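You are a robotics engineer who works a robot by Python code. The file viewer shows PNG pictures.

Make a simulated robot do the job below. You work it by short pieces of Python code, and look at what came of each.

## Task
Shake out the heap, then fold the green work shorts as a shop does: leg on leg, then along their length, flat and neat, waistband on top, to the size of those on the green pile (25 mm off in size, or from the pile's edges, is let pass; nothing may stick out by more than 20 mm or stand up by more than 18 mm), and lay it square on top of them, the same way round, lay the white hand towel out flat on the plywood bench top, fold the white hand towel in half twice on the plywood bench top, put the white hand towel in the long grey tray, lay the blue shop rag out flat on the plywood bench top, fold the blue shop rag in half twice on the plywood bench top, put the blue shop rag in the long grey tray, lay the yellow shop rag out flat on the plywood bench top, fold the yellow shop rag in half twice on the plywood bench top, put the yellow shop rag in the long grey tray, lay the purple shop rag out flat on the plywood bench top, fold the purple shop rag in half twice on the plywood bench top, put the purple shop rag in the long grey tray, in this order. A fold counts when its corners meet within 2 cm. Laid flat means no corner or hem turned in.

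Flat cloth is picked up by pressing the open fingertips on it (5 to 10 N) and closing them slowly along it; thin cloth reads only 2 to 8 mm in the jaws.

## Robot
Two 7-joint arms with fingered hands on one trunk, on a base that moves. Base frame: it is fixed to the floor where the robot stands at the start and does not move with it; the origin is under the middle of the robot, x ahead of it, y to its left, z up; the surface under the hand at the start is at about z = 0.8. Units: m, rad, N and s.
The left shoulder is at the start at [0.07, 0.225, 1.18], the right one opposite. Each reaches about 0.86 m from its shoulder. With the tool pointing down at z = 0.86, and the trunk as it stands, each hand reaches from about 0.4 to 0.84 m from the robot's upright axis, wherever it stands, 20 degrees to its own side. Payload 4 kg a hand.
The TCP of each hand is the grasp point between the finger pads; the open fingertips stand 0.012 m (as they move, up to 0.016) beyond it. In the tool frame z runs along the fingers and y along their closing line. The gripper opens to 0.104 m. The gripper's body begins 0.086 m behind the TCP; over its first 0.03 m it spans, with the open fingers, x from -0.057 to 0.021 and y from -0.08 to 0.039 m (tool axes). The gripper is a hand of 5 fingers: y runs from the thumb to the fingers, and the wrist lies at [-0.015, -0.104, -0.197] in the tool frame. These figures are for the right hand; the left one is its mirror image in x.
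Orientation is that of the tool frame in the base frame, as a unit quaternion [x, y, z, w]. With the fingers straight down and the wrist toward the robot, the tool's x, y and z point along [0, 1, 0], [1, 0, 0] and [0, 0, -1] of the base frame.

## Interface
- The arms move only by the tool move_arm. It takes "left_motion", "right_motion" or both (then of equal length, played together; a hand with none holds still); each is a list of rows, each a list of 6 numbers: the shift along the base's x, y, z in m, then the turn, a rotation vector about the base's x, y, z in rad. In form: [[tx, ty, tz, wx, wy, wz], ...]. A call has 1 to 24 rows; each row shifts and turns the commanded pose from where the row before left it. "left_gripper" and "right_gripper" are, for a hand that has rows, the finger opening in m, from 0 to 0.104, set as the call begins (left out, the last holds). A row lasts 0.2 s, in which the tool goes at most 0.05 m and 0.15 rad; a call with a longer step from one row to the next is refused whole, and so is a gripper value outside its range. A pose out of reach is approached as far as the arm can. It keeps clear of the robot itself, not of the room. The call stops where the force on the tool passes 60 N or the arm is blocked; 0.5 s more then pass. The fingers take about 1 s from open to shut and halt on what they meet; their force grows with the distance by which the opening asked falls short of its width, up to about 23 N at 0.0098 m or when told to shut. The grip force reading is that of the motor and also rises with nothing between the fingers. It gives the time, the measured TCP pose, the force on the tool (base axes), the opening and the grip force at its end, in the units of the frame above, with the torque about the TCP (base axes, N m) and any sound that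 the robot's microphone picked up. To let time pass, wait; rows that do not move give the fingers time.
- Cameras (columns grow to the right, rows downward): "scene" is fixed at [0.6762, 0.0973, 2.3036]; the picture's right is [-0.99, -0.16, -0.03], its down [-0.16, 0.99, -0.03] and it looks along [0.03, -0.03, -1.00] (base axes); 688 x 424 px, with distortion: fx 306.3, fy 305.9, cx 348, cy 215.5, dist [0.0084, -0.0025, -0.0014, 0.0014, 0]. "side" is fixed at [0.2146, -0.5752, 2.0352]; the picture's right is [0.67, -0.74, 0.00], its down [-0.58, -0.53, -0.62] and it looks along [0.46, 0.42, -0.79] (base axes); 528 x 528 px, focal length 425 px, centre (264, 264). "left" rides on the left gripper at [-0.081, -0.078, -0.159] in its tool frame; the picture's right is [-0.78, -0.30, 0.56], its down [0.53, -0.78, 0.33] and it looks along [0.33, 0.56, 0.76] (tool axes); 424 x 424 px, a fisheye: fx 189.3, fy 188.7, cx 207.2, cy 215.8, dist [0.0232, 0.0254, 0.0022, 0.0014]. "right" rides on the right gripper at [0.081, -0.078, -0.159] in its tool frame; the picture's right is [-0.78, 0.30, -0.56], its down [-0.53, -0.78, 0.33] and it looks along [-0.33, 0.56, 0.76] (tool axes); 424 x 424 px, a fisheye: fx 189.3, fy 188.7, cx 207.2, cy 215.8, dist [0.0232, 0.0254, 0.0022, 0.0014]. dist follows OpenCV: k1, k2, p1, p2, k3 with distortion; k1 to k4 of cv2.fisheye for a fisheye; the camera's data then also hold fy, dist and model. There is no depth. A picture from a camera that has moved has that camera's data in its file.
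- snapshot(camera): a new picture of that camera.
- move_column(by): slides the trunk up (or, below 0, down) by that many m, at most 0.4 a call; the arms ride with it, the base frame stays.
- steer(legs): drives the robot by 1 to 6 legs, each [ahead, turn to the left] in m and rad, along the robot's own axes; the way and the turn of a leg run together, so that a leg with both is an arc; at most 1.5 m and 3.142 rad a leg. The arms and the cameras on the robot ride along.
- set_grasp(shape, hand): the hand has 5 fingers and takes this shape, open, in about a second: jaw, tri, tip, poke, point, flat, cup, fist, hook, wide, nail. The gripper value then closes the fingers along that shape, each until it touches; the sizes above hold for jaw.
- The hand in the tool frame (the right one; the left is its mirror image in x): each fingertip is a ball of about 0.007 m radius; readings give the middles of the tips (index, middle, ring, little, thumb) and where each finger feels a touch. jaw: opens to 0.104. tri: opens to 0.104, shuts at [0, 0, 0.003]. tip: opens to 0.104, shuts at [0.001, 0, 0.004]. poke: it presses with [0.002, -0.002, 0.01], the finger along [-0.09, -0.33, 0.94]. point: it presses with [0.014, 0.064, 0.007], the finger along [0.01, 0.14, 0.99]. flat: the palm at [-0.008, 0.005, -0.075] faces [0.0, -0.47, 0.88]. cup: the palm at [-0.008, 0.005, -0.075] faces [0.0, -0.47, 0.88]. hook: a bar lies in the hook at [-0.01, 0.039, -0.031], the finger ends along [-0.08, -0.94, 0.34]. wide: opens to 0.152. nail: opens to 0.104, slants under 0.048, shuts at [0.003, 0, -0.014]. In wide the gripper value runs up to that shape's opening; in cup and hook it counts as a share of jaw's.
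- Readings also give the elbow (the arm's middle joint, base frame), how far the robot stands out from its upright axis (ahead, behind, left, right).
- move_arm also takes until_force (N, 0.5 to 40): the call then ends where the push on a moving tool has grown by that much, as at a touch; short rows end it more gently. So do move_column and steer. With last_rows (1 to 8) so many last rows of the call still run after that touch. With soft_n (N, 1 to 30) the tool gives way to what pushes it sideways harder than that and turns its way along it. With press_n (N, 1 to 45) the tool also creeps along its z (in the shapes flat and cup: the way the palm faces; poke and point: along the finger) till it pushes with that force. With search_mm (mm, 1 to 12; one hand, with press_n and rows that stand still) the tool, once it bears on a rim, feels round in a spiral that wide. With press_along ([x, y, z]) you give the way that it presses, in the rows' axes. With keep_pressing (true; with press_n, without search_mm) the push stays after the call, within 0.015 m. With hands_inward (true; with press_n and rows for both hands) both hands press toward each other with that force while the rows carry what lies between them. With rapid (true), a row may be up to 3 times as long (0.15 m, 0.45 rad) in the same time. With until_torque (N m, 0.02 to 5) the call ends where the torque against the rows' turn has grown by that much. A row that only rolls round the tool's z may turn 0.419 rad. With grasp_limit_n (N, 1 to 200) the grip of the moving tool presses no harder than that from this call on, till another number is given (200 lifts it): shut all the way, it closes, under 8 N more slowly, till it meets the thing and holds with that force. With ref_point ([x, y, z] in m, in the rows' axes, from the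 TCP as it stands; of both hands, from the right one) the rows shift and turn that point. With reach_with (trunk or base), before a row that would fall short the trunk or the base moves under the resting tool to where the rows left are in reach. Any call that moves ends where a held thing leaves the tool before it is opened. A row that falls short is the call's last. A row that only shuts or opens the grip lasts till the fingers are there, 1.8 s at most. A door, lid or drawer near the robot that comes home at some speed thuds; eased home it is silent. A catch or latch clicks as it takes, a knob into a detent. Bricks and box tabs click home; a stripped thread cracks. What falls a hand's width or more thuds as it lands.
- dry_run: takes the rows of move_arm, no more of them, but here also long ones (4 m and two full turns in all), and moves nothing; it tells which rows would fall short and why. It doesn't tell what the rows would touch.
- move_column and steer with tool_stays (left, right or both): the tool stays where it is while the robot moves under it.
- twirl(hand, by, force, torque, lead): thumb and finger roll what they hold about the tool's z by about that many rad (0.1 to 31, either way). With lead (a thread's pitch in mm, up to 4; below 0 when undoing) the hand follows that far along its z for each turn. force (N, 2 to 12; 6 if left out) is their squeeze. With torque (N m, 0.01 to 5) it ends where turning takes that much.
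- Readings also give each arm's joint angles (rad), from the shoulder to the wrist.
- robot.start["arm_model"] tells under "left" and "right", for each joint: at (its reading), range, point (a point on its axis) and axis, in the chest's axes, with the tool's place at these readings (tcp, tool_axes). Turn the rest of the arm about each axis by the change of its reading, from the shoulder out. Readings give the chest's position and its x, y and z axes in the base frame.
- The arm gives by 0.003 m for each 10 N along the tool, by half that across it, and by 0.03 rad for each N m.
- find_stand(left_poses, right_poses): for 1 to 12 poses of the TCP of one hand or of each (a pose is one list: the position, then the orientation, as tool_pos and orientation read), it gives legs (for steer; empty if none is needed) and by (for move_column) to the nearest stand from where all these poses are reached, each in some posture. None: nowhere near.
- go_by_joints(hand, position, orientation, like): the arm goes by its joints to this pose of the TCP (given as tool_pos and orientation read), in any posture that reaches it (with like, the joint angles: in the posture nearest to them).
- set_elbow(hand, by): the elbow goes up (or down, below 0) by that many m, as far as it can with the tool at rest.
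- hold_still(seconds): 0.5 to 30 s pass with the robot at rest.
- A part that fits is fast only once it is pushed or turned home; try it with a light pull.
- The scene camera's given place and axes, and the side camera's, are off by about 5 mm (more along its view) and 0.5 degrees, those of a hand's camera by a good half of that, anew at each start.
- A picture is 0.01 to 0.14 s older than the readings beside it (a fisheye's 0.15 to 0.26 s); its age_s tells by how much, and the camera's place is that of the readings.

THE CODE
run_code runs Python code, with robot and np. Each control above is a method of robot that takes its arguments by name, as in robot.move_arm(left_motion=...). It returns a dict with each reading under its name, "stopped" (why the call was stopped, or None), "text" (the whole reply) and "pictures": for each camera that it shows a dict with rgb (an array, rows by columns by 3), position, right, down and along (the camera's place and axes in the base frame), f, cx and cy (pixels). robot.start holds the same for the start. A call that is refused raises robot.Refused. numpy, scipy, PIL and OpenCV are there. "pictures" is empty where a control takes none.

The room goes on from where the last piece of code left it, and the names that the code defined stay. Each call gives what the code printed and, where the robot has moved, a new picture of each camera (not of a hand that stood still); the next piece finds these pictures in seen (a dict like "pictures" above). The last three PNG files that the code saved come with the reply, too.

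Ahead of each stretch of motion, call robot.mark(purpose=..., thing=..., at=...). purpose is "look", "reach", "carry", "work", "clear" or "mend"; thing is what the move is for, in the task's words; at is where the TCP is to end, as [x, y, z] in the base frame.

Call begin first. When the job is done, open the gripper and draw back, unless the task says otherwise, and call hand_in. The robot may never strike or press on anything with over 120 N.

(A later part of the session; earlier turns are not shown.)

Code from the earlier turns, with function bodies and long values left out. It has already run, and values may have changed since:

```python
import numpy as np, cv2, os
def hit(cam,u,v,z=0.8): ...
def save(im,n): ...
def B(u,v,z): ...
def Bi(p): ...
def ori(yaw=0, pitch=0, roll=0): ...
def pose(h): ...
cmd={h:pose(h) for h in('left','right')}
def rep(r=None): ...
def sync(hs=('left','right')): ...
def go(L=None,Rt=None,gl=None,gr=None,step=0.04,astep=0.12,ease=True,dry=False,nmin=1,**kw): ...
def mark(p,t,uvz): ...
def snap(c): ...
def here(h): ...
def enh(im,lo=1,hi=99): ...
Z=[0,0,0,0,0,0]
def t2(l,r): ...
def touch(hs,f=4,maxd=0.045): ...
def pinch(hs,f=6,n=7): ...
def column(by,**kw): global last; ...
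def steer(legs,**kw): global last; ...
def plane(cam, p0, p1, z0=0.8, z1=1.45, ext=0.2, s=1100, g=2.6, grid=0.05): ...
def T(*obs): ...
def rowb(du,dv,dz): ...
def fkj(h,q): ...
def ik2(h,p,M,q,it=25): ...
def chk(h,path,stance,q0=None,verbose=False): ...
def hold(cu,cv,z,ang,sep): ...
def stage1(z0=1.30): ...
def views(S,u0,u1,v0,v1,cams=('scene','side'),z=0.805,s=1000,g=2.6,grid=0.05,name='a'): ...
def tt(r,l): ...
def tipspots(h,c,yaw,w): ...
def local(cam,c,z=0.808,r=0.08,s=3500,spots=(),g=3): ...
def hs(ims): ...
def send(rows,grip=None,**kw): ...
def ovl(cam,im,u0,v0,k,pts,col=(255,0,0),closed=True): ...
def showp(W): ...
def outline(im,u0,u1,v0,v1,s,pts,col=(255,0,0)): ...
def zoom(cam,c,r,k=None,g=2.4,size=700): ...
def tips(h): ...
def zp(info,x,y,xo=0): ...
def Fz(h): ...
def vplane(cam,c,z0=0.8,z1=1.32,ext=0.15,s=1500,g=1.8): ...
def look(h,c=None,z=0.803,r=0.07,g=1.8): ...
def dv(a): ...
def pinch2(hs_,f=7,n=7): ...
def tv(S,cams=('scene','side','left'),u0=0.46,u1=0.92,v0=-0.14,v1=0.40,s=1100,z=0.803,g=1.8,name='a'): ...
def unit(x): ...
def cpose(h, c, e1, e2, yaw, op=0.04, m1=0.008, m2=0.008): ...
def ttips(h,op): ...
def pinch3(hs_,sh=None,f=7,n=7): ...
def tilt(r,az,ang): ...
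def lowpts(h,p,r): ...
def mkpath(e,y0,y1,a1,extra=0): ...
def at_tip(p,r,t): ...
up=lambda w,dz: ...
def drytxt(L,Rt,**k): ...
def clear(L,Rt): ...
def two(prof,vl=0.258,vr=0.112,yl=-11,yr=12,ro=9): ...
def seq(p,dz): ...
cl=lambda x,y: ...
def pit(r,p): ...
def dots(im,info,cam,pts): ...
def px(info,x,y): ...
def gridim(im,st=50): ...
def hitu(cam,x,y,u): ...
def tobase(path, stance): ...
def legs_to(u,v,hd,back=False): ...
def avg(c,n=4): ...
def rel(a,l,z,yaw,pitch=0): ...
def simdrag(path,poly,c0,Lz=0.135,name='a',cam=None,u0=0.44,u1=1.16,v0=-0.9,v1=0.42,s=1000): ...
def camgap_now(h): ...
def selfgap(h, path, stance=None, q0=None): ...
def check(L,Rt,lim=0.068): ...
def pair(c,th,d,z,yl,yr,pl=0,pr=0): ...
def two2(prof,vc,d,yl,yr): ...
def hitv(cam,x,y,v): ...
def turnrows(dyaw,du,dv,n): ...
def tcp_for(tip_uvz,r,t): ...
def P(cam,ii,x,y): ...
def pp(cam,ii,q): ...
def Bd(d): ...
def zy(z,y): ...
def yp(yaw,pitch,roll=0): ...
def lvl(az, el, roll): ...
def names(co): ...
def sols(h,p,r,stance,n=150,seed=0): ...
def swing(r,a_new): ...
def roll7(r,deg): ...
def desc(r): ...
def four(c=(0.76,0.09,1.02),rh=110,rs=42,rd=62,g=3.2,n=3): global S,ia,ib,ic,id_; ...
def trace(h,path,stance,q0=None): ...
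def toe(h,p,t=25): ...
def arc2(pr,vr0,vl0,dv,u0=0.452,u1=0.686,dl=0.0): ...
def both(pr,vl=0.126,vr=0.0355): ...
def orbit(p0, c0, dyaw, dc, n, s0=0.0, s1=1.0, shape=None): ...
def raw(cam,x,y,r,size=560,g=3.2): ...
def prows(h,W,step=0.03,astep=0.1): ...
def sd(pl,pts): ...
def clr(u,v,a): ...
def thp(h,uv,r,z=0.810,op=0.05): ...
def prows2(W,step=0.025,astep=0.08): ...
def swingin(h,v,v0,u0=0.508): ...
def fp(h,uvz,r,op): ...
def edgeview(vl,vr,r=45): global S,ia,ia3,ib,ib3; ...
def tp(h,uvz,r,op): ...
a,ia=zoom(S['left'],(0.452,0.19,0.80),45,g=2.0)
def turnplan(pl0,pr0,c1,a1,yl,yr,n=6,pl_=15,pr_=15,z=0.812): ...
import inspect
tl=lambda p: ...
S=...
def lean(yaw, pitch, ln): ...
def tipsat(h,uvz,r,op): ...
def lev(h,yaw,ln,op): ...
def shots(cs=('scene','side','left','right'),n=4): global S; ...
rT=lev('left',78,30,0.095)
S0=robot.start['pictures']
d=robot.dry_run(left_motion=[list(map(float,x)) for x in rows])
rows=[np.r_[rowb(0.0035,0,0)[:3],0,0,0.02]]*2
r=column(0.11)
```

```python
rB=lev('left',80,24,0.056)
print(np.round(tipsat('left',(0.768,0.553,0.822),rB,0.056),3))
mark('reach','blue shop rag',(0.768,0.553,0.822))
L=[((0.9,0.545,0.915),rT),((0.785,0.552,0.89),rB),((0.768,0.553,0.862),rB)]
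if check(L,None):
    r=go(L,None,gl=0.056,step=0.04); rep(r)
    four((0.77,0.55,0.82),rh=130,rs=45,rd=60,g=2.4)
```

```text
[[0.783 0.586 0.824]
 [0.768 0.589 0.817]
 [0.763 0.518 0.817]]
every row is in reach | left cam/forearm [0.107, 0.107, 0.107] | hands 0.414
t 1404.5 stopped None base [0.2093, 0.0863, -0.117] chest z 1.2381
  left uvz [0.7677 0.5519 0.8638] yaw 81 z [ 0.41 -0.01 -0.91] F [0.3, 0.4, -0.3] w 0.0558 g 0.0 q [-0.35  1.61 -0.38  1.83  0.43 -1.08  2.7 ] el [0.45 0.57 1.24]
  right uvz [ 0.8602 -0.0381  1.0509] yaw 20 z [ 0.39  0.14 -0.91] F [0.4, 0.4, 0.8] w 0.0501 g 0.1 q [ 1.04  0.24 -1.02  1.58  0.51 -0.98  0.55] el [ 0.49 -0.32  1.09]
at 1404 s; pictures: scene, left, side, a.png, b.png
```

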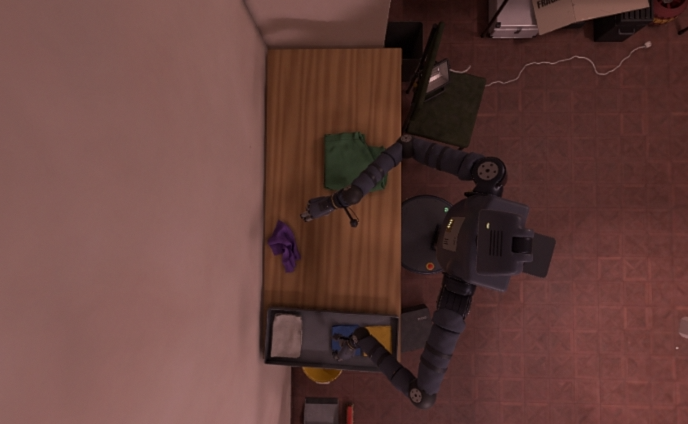

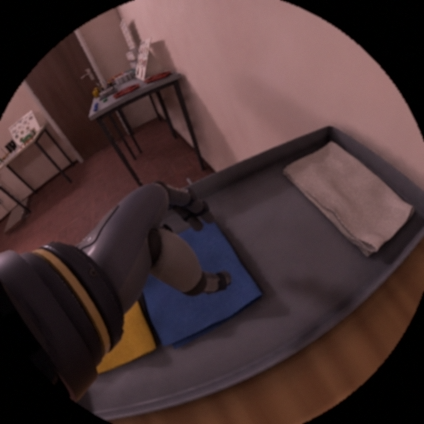

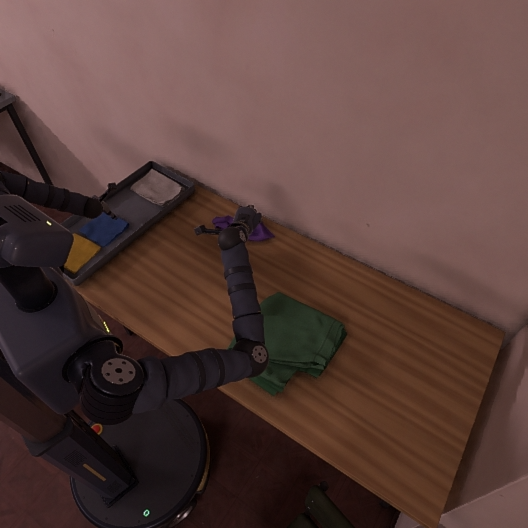

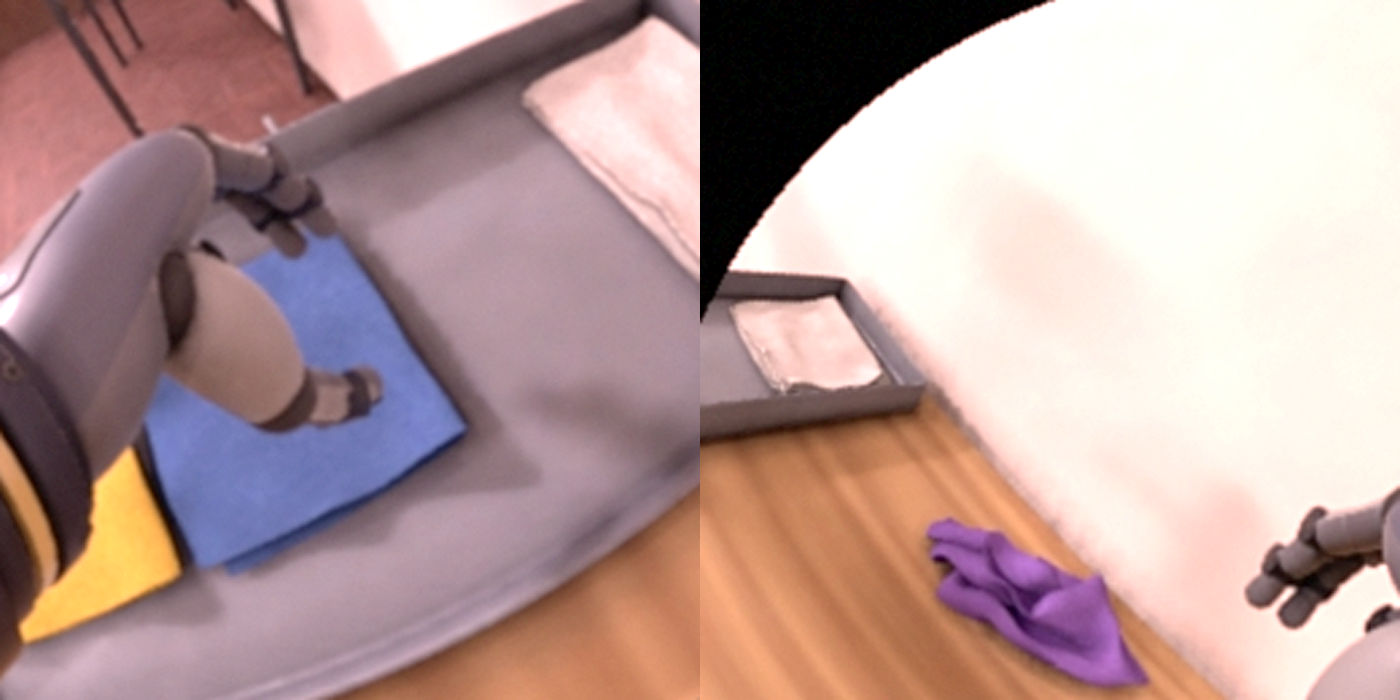

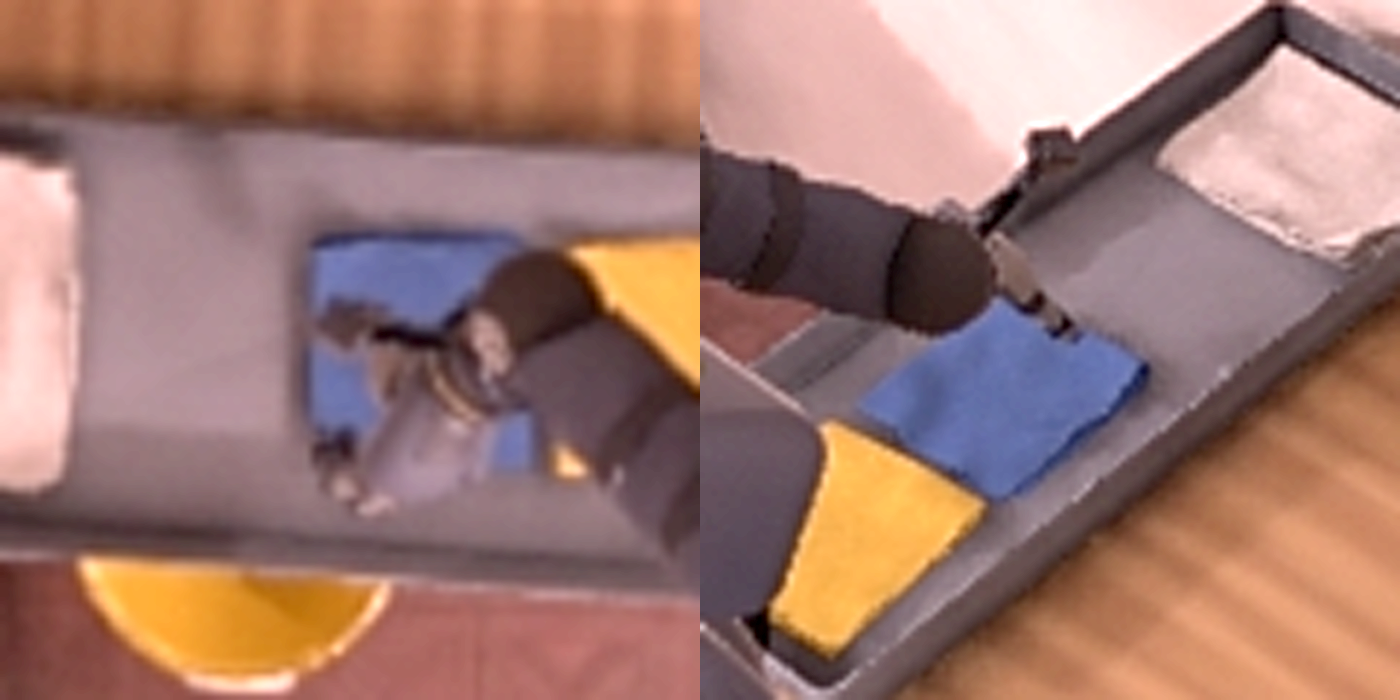

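```python
print(np.round(robot.start['arm_model']['left']['range'],2).tolist())
a=Bi(hit(S['left'],*px(ia,193,568),0.811)) if False else None
def H(cam,info,x,y,z): 
    return np.round(Bi(hit(S[cam],*px(info,x,y),z)),4)
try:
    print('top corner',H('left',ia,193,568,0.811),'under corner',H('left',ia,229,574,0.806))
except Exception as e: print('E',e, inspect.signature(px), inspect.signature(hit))
```

```text
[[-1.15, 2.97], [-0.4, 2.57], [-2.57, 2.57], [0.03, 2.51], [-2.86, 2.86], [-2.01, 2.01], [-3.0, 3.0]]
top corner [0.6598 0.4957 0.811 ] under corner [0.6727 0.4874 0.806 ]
at 1404 s; pictures: none, as the robot has not moved
```

```python
r=go([((0.768,0.553,0.825),rB)],None,step=0.02)
mark('work','blue shop rag',(0.908,0.545,0.818))
rows=[Z]*7+[rowb(0.008,-0.0005,0)]+[rowb(0.0155,-0.001,0)]*8+[rowb(0.007,0,0)]
r=send({'left':rows},press_n=2.2,press_along=[0,0,-1]); rep(r)
shots(('scene','side','left'))
tv(S,('scene','left'),0.70,1.14,0.38,0.70,s=1900,z=0.810,g=2.4,name='a')
```

```text
t 1409.3 stopped None base [0.2093, 0.0863, -0.117] chest z 1.2412
  left uvz [0.9061 0.5428 0.8202] yaw 80 z [ 0.41 -0.01 -0.91] F [-0.6, 0.1, 1.2] w 0.0403 g 1.0 q [ 0.35  0.97 -0.45  1.2   0.22 -1.11  2.02] el [0.49 0.49 1.06]
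  right uvz [ 0.8601 -0.0386  1.0508] yaw 20 z [ 0.39  0.14 -0.91] F [0.3, 0.1, -0.2] w 0.0501 g 0.1 q [ 1.04  0.24 -1.02  1.58  0.51 -0.97  0.55] el [ 0.48 -0.32  1.09]
at 1409 s; pictures: scene, left, side, a.png
```

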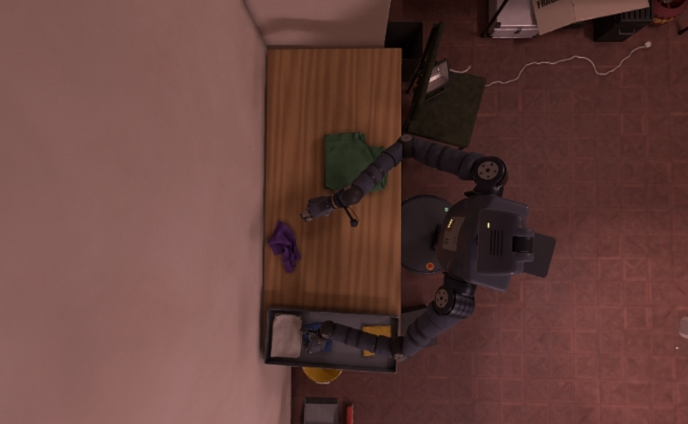

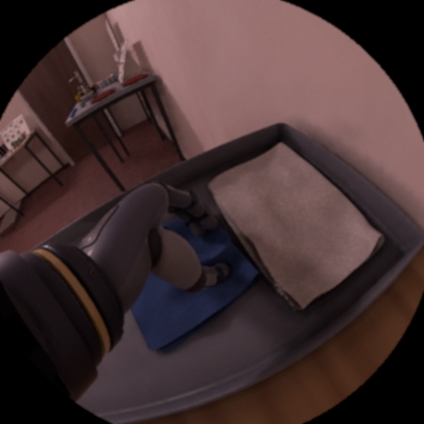

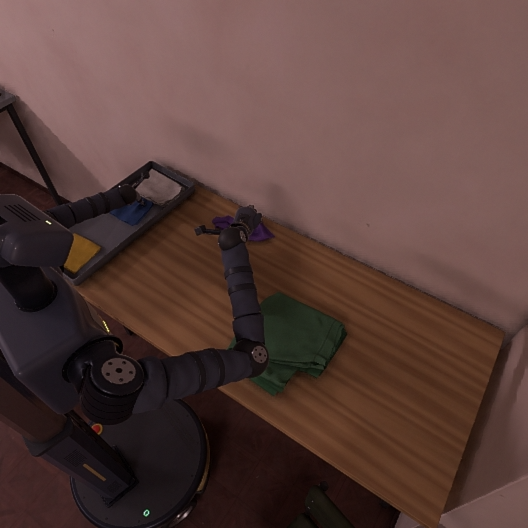

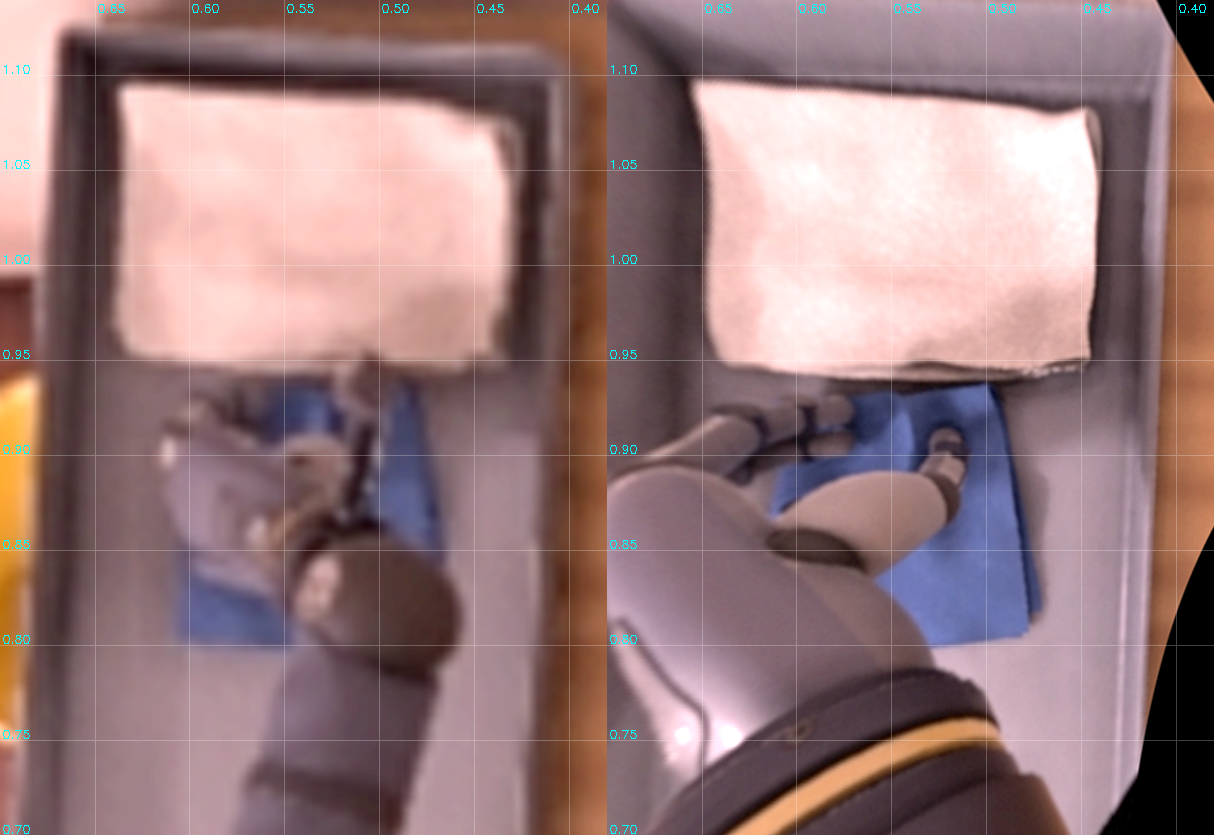

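```python
r=send({'left':[Z]*4},{'left':0.061}); rep(r)
four((0.88,0.55,0.815),rh=100,rs=40,rd=50,g=2.6)
```

```text
t 1410.8 stopped None base [0.2093, 0.0863, -0.117] chest z 1.2412
  left uvz [0.906  0.543  0.8203] yaw 80 z [ 0.41 -0.01 -0.91] F [0.8, 0.5, 1.7] w 0.0618 g 0.1 q [ 0.35  0.97 -0.45  1.21  0.22 -1.11  2.02] el [0.5  0.49 1.06]
  right uvz [ 0.86   -0.0386  1.0509] yaw 20 z [ 0.39  0.14 -0.91] F [-0.1, 0.1, -0.1] w 0.0501 g 0.1 q [ 1.04  0.24 -1.02  1.58  0.51 -0.97  0.55] el [ 0.48 -0.32  1.09]
at 1411 s; pictures: scene, left, side, a.png, b.png
```

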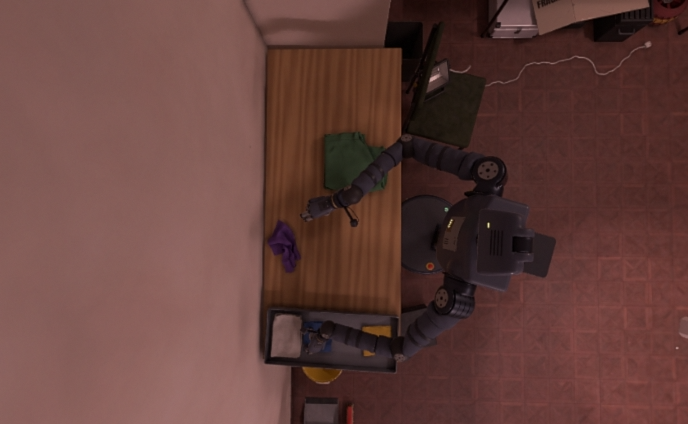

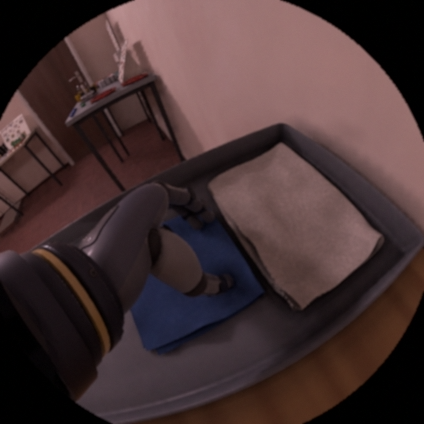

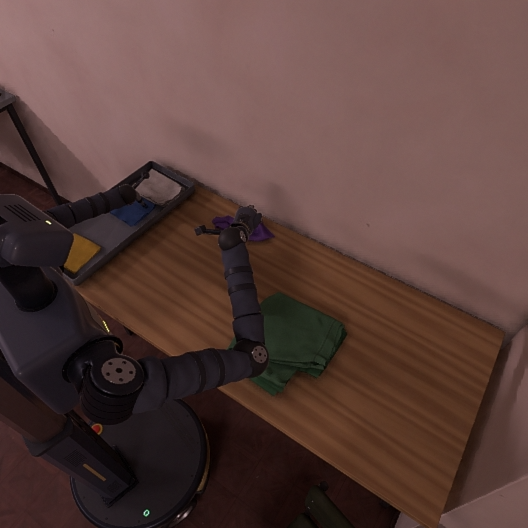

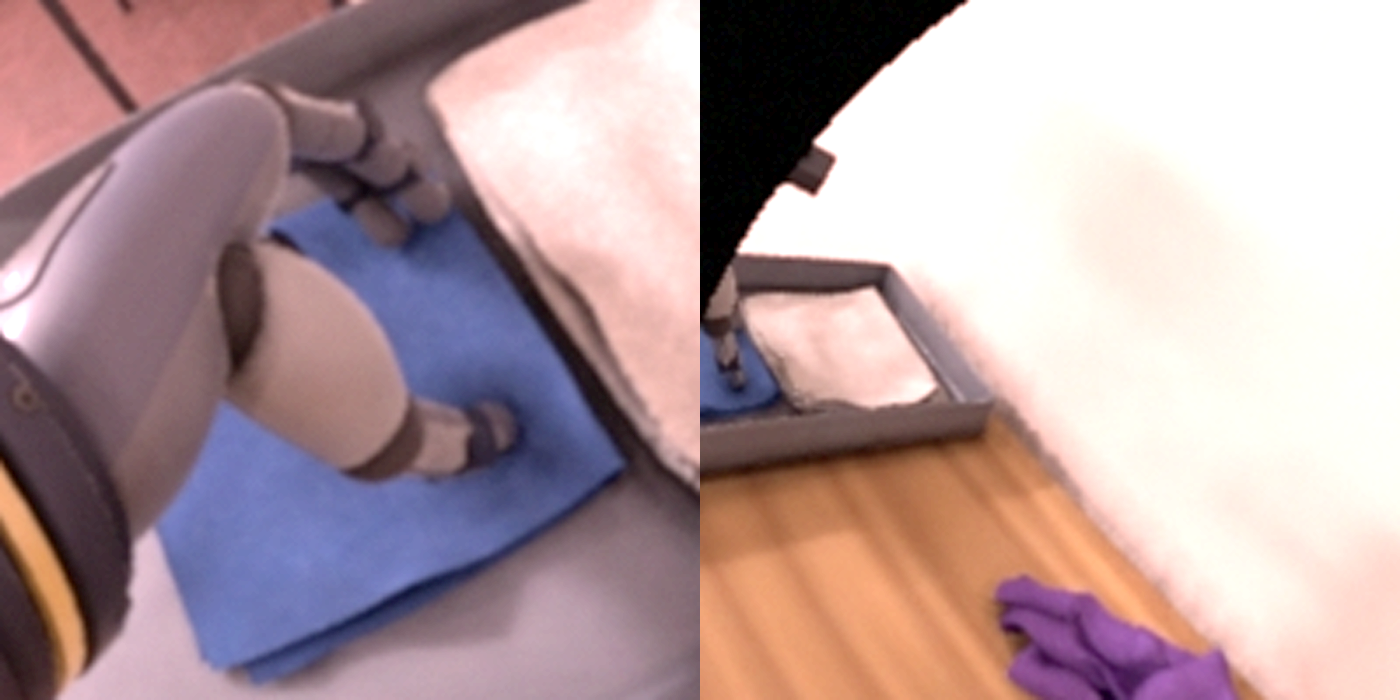

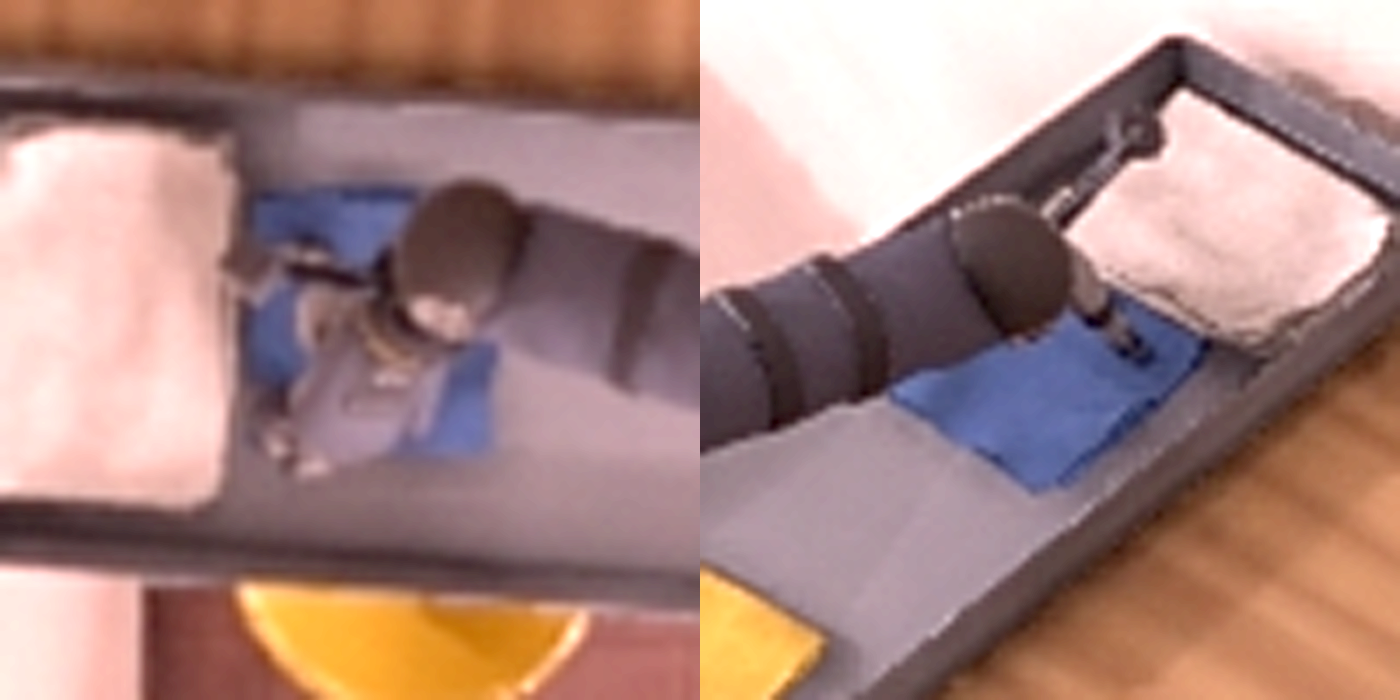

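```python
mark('reach','yellow shop rag',(0.65,0.553,0.825))
rY=ori(10,20)
w=tp('left',(0.622,0.553,0.826),rY,0.05); print(w[0])
L=[((0.905,0.543,0.85),rB),((0.82,0.548,0.885),lean(55,5,15)),((0.71,0.555,0.885),ori(25,18)),(tuple(np.array(w[0])+[0,0,0.03]),rY)]
if check(L,None):
    r=go(L[:1],None,step=0.02)
    shots(('left',)); im,ib1=zoom(S['left'],(0.85,0.52,0.81),90,g=2.8); save(im,'c')
    r=go(L[1:],None,gl=0.05,step=0.04); rep(r)
    shots(('scene','side','left'))
    tv(S,('scene','left'),0.46,0.98,0.40,0.72,s=1700,z=0.810,g=2.4,name='a')
```

```text
(np.float64(0.6506), np.float64(0.558), np.float64(0.8398))
every row is in reach | left cam/forearm [0.107, 0.107, 0.106, 0.106] | hands 0.402
t 1414.5 stopped None base [0.2093, 0.0863, -0.117] chest z 1.2433
  left uvz [0.6511 0.5585 0.87  ] yaw 10 z [ 0.34  0.06 -0.94] F [-0.4, 0.0, -0.2] w 0.0499 g 0.1 q [-0.18  1.9  -1.26  1.95 -0.95 -0.93  3.01] el [0.45 0.55 1.33]
  right uvz [ 0.86   -0.0384  1.0513] yaw 20 z [ 0.39  0.14 -0.91] F [0.6, -0.7, 0.4] w 0.0501 g 0.1 q [ 1.04  0.24 -1.02  1.58  0.51 -0.97  0.55] el [ 0.48 -0.32  1.09]
at 1414 s; pictures: scene, left, side, c.png, a.png
```

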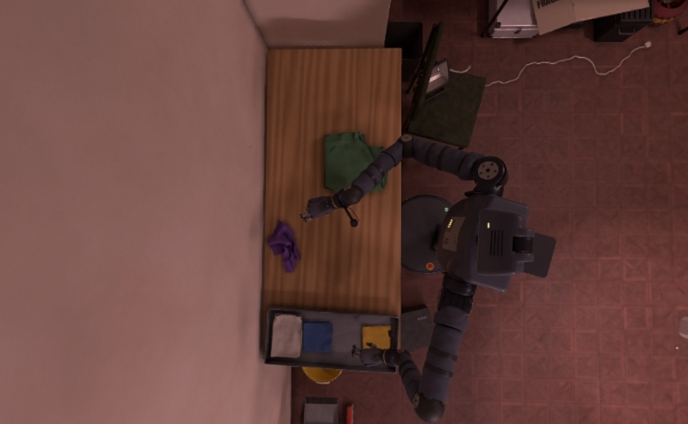

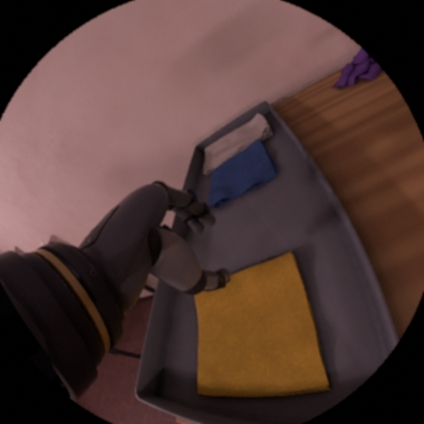

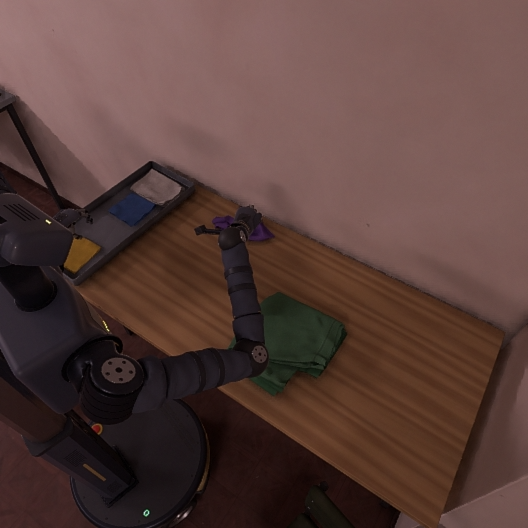

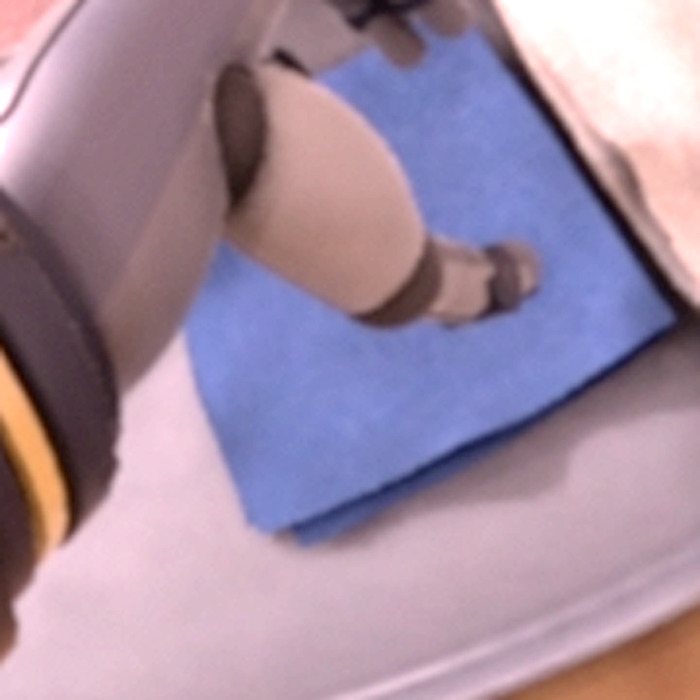

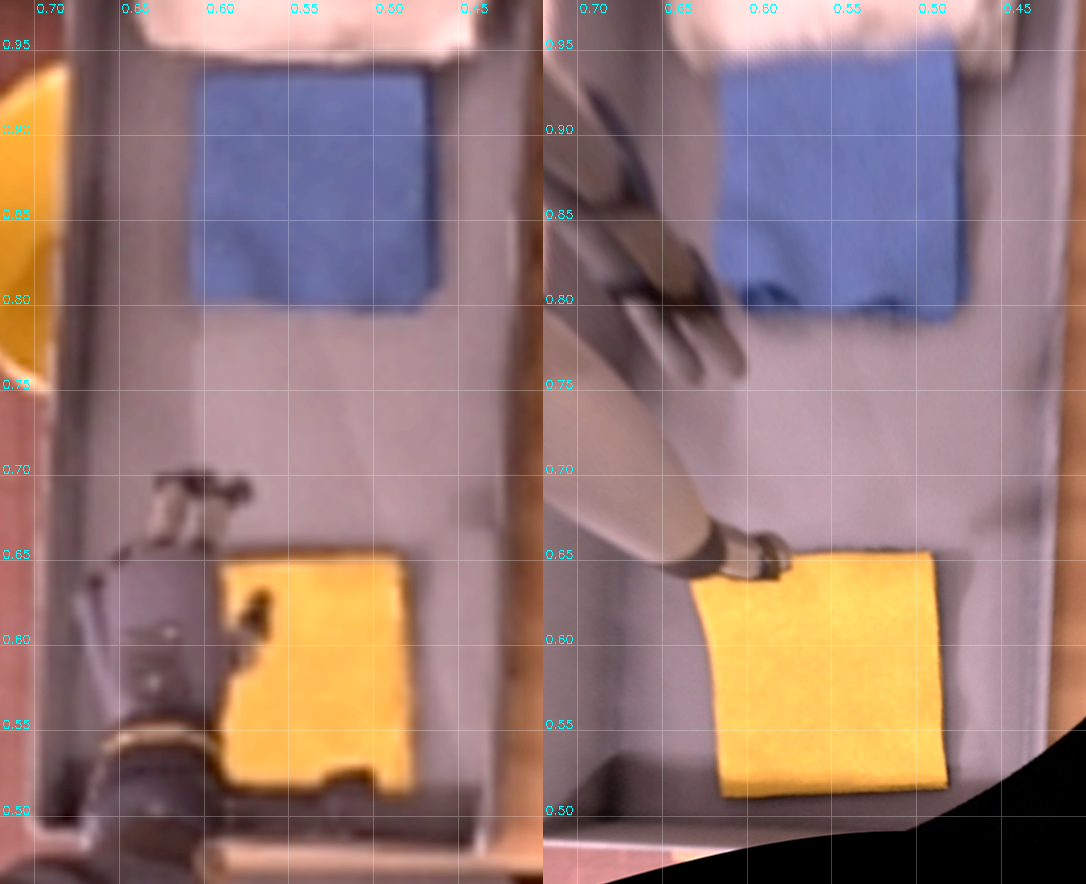

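```python
rows=[rowb(0,0,-0.018)]*2+[rowb(0.014,-0.0005,0)]*10
d=robot.dry_run(left_motion=[list(map(float,x)) for x in rows]); print(d['text'][:400])
```

```text
every row is in reach
left fingertips at the last pose, as now bent (base frame): [[0.731, 0.667, 0.84], [0.725, 0.684, 0.84], [0.666, 0.681, 0.883], [0.659, 0.69, 0.888], [0.67, 0.656, 0.819]]
at 1414 s; pictures: scene, side
```

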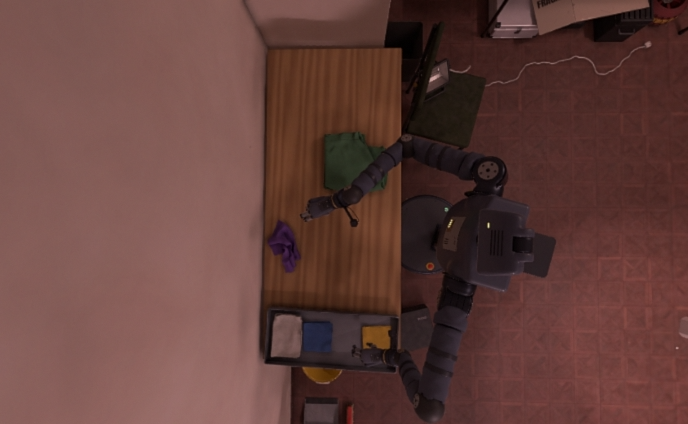

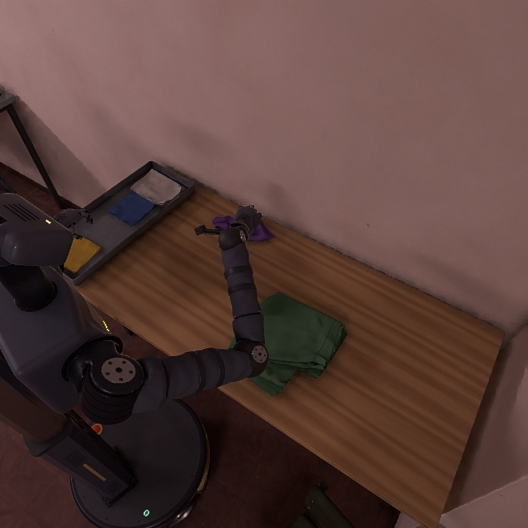

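```python
w=tp('left',(0.624,0.555,0.821),rY,0.05)
r=go([w],None,step=0.02); rep(r); print(np.round(tips('left')[4],4))
mark('work','yellow shop rag',(0.79,0.553,0.83))
rows=[Z]*6+[rowb(0.008,-0.0005,0)]+[rowb(0.0155,-0.0007,0)]*8+[rowb(0.006,0,0)]
r=send({'left':rows},press_n=2.2,press_along=[0,0,-1]); rep(r); print(np.round(tips('left')[4],4))
shots(('scene','side','left'))
tv(S,('scene','left'),0.46,0.98,0.40,0.72,s=1700,z=0.810,g=2.4,name='a')
```

```text
t 1415.3 stopped None base [0.2093, 0.0863, -0.117] chest z 1.2431
  left uvz [0.6525 0.5602 0.834 ] yaw 10 z [ 0.34  0.06 -0.94] F [0.5, 0.1, 0.0] w 0.0499 g 0.1 q [-0.18  1.78 -1.25  1.86 -0.95 -0.92  2.97] el [0.45 0.56 1.29]
  right uvz [ 0.8602 -0.0385  1.0508] yaw 20 z [ 0.39  0.14 -0.91] F [0.5, -0.2, 0.5] w 0.0501 g 0.0 q [ 1.04  0.24 -1.02  1.58  0.51 -0.97  0.55] el [ 0.48 -0.32  1.09]
[0.6228 0.5556 0.8194]
t 1419.0 stopped None base [0.2093, 0.0863, -0.117] chest z 1.2431
  left uvz [0.7903 0.5537 0.83  ] yaw 10 z [ 0.33  0.06 -0.94] F [-0.8, -0.5, 0.4] w 0.0502 g 0.2 q [-0.    1.58 -0.94  1.58 -0.67 -0.48  2.57] el [0.44 0.57 1.23]
  right uvz [ 0.8601 -0.0385  1.0509] yaw 20 z [ 0.39  0.14 -0.91] F [-0.1, -0.2, -0.2] w 0.0501 g 0.0 q [ 1.04  0.24 -1.02  1.58  0.51 -0.97  0.55] el [ 0.48 -0.32  1.09]
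[0.7605 0.547  0.8166]
at 1419 s; pictures: scene, left, side, a.png
```

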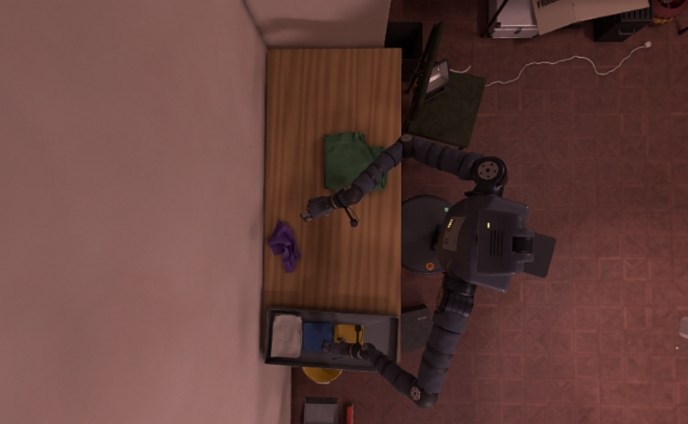

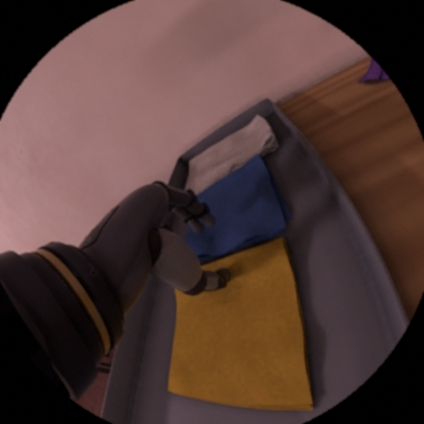

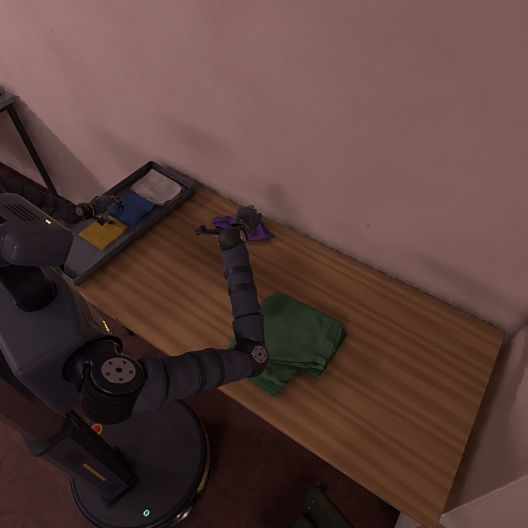

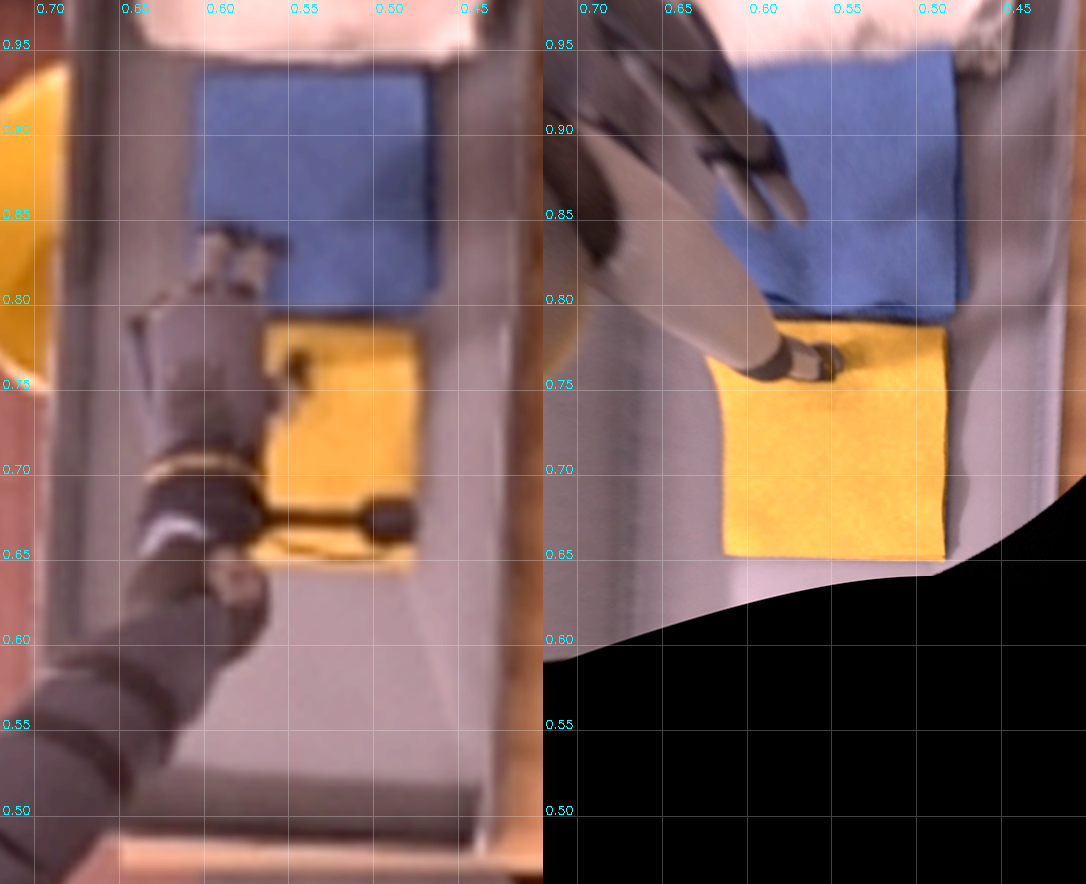

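```python
r=send({'left':[rowb(0.0025,0,0)]*2},press_n=2.2,press_along=[0,0,-1])
mark('mend','long grey tray',(0.73,0.42,0.84))
rY2=ori(5,24)
p=Bi(cmd['left'][0]) if isinstance(cmd['left'],(tuple,list)) else None
print(p)
L=[(tuple(p+[0,0,0.025]),rY),tp('left',(0.725,0.48,0.86),rY2,0.05),tp('left',(0.70,0.453,0.85),rY2,0.05),tp('left',(0.70,0.453,0.827),rY2,0.05)]
if check(L,None):
    r=go(L,None,step=0.025); rep(r); print(np.round(tips('left'),4))
    four((0.70,0.45,0.825),rh=110,rs=35,rd=45,g=2.6)
```

```text
[0.79442141 0.55541991 0.8291    ]
every row is in reach | left cam/forearm [0.106, 0.106, 0.107, 0.107] | hands 0.378
t 1422.0 stopped None base [0.2093, 0.0863, -0.117] chest z 1.2431
  left uvz [0.7296 0.4556 0.8404] yaw 5 z [ 0.41  0.03 -0.91] F [-0.2, -0.1, 0.5] w 0.0498 g 0.0 q [-0.04  1.63 -1.05  1.96 -0.72 -0.85  2.49] el [0.44 0.57 1.25]
  right uvz [ 0.8601 -0.0385  1.0509] yaw 20 z [ 0.39  0.14 -0.91] F [-0.5, 0.2, -0.6] w 0.0501 g 0.0 q [ 1.04  0.24 -1.02  1.58  0.51 -0.97  0.55] el [ 0.48 -0.32  1.09]
[[0.7606 0.4497 0.8505]
 [0.7601 0.4668 0.8501]
 [0.698  0.4781 0.8892]
 [0.6942 0.4891 0.8941]
 [0.6998 0.4533 0.8244]]
at 1422 s; pictures: scene, left, side, a.png, b.png
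```

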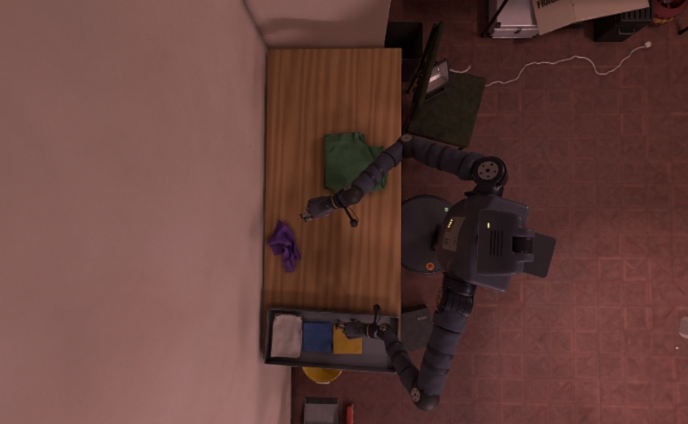

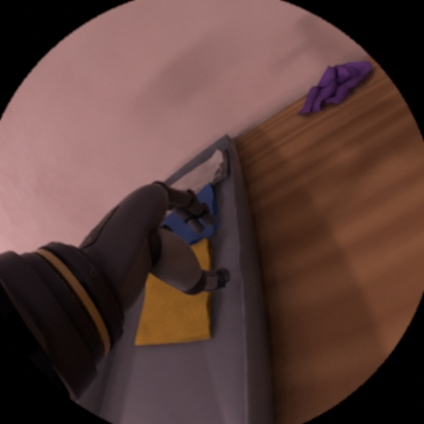

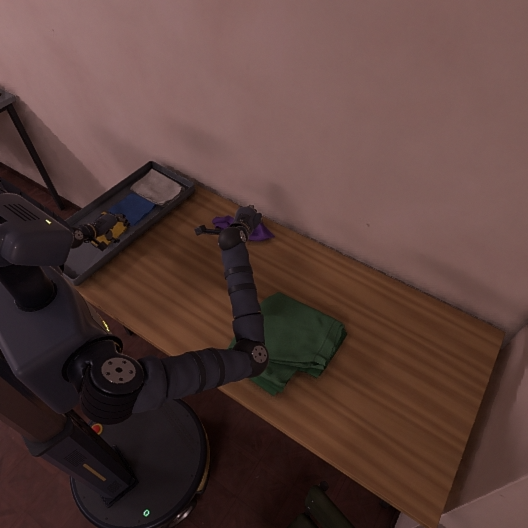

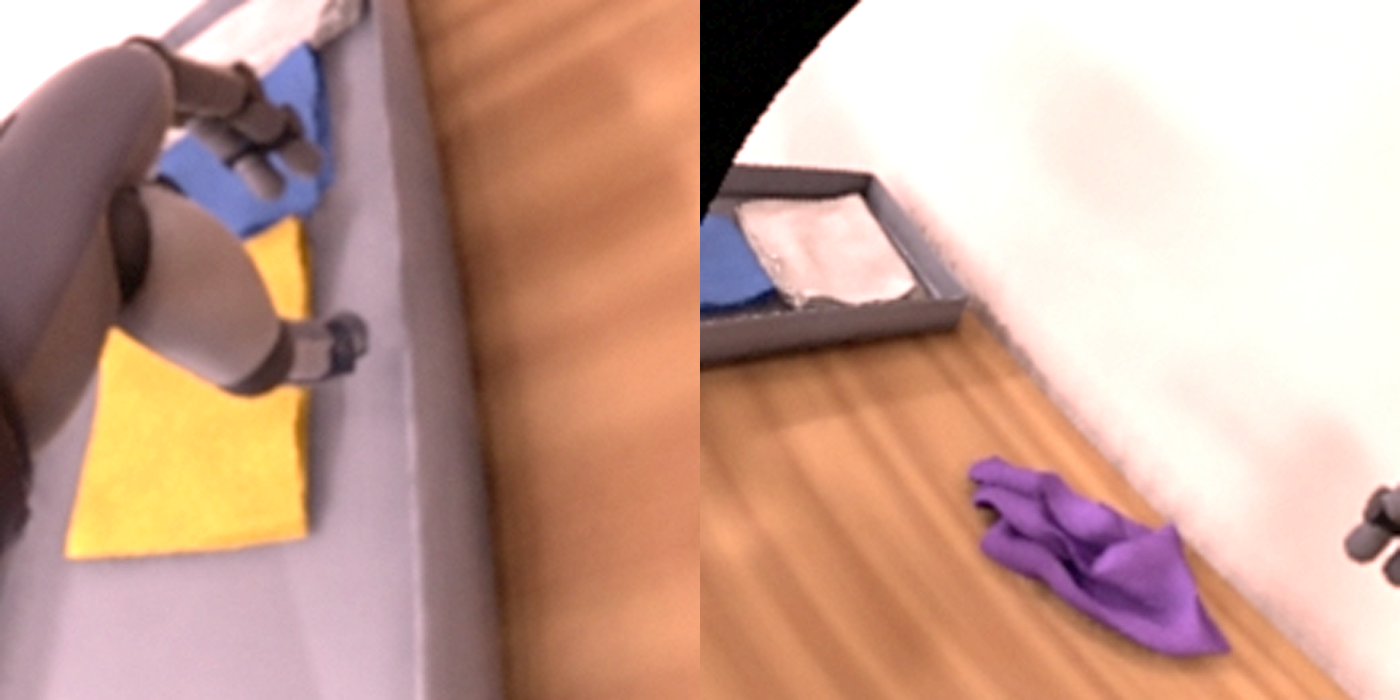

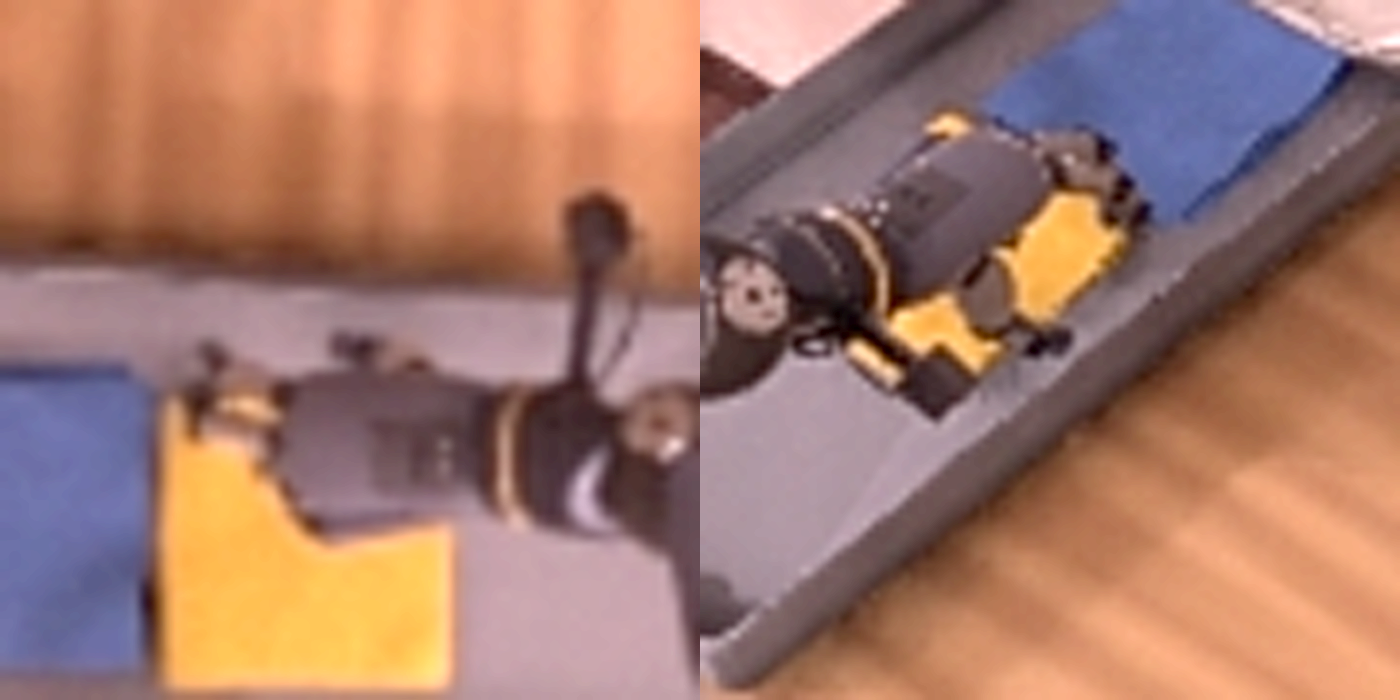

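```python
r=send({'left':[rowb(0,-0.0067,0)]*6}); rep(r); print(np.round(tips('left')[4],4))
shots(('scene',))
tv({'a':S0['scene'],'b':S['scene']},('a','b'),0.44,1.16,0.34,0.76,s=1300,z=0.84,g=2.6,name='a')
```

```text
t 1423.5 stopped None base [0.2093, 0.0863, -0.117] chest z 1.2431
  left uvz [0.7287 0.412  0.8422] yaw 5 z [ 0.41  0.03 -0.91] F [-0.1, 0.9, 0.9] w 0.0497 g 0.1 q [-0.02  1.57 -1.02  2.04 -0.62 -0.91  2.32] el [0.44 0.57 1.23]
  right uvz [ 0.8602 -0.0384  1.0508] yaw 20 z [ 0.39  0.14 -0.91] F [0.9, 0.1, -0.2] w 0.0501 g 0.1 q [ 1.04  0.24 -1.02  1.58  0.51 -0.97  0.55] el [ 0.48 -0.32  1.09]
[0.6989 0.4097 0.8262]
at 1424 s; pictures: scene, left, side, a.png
```

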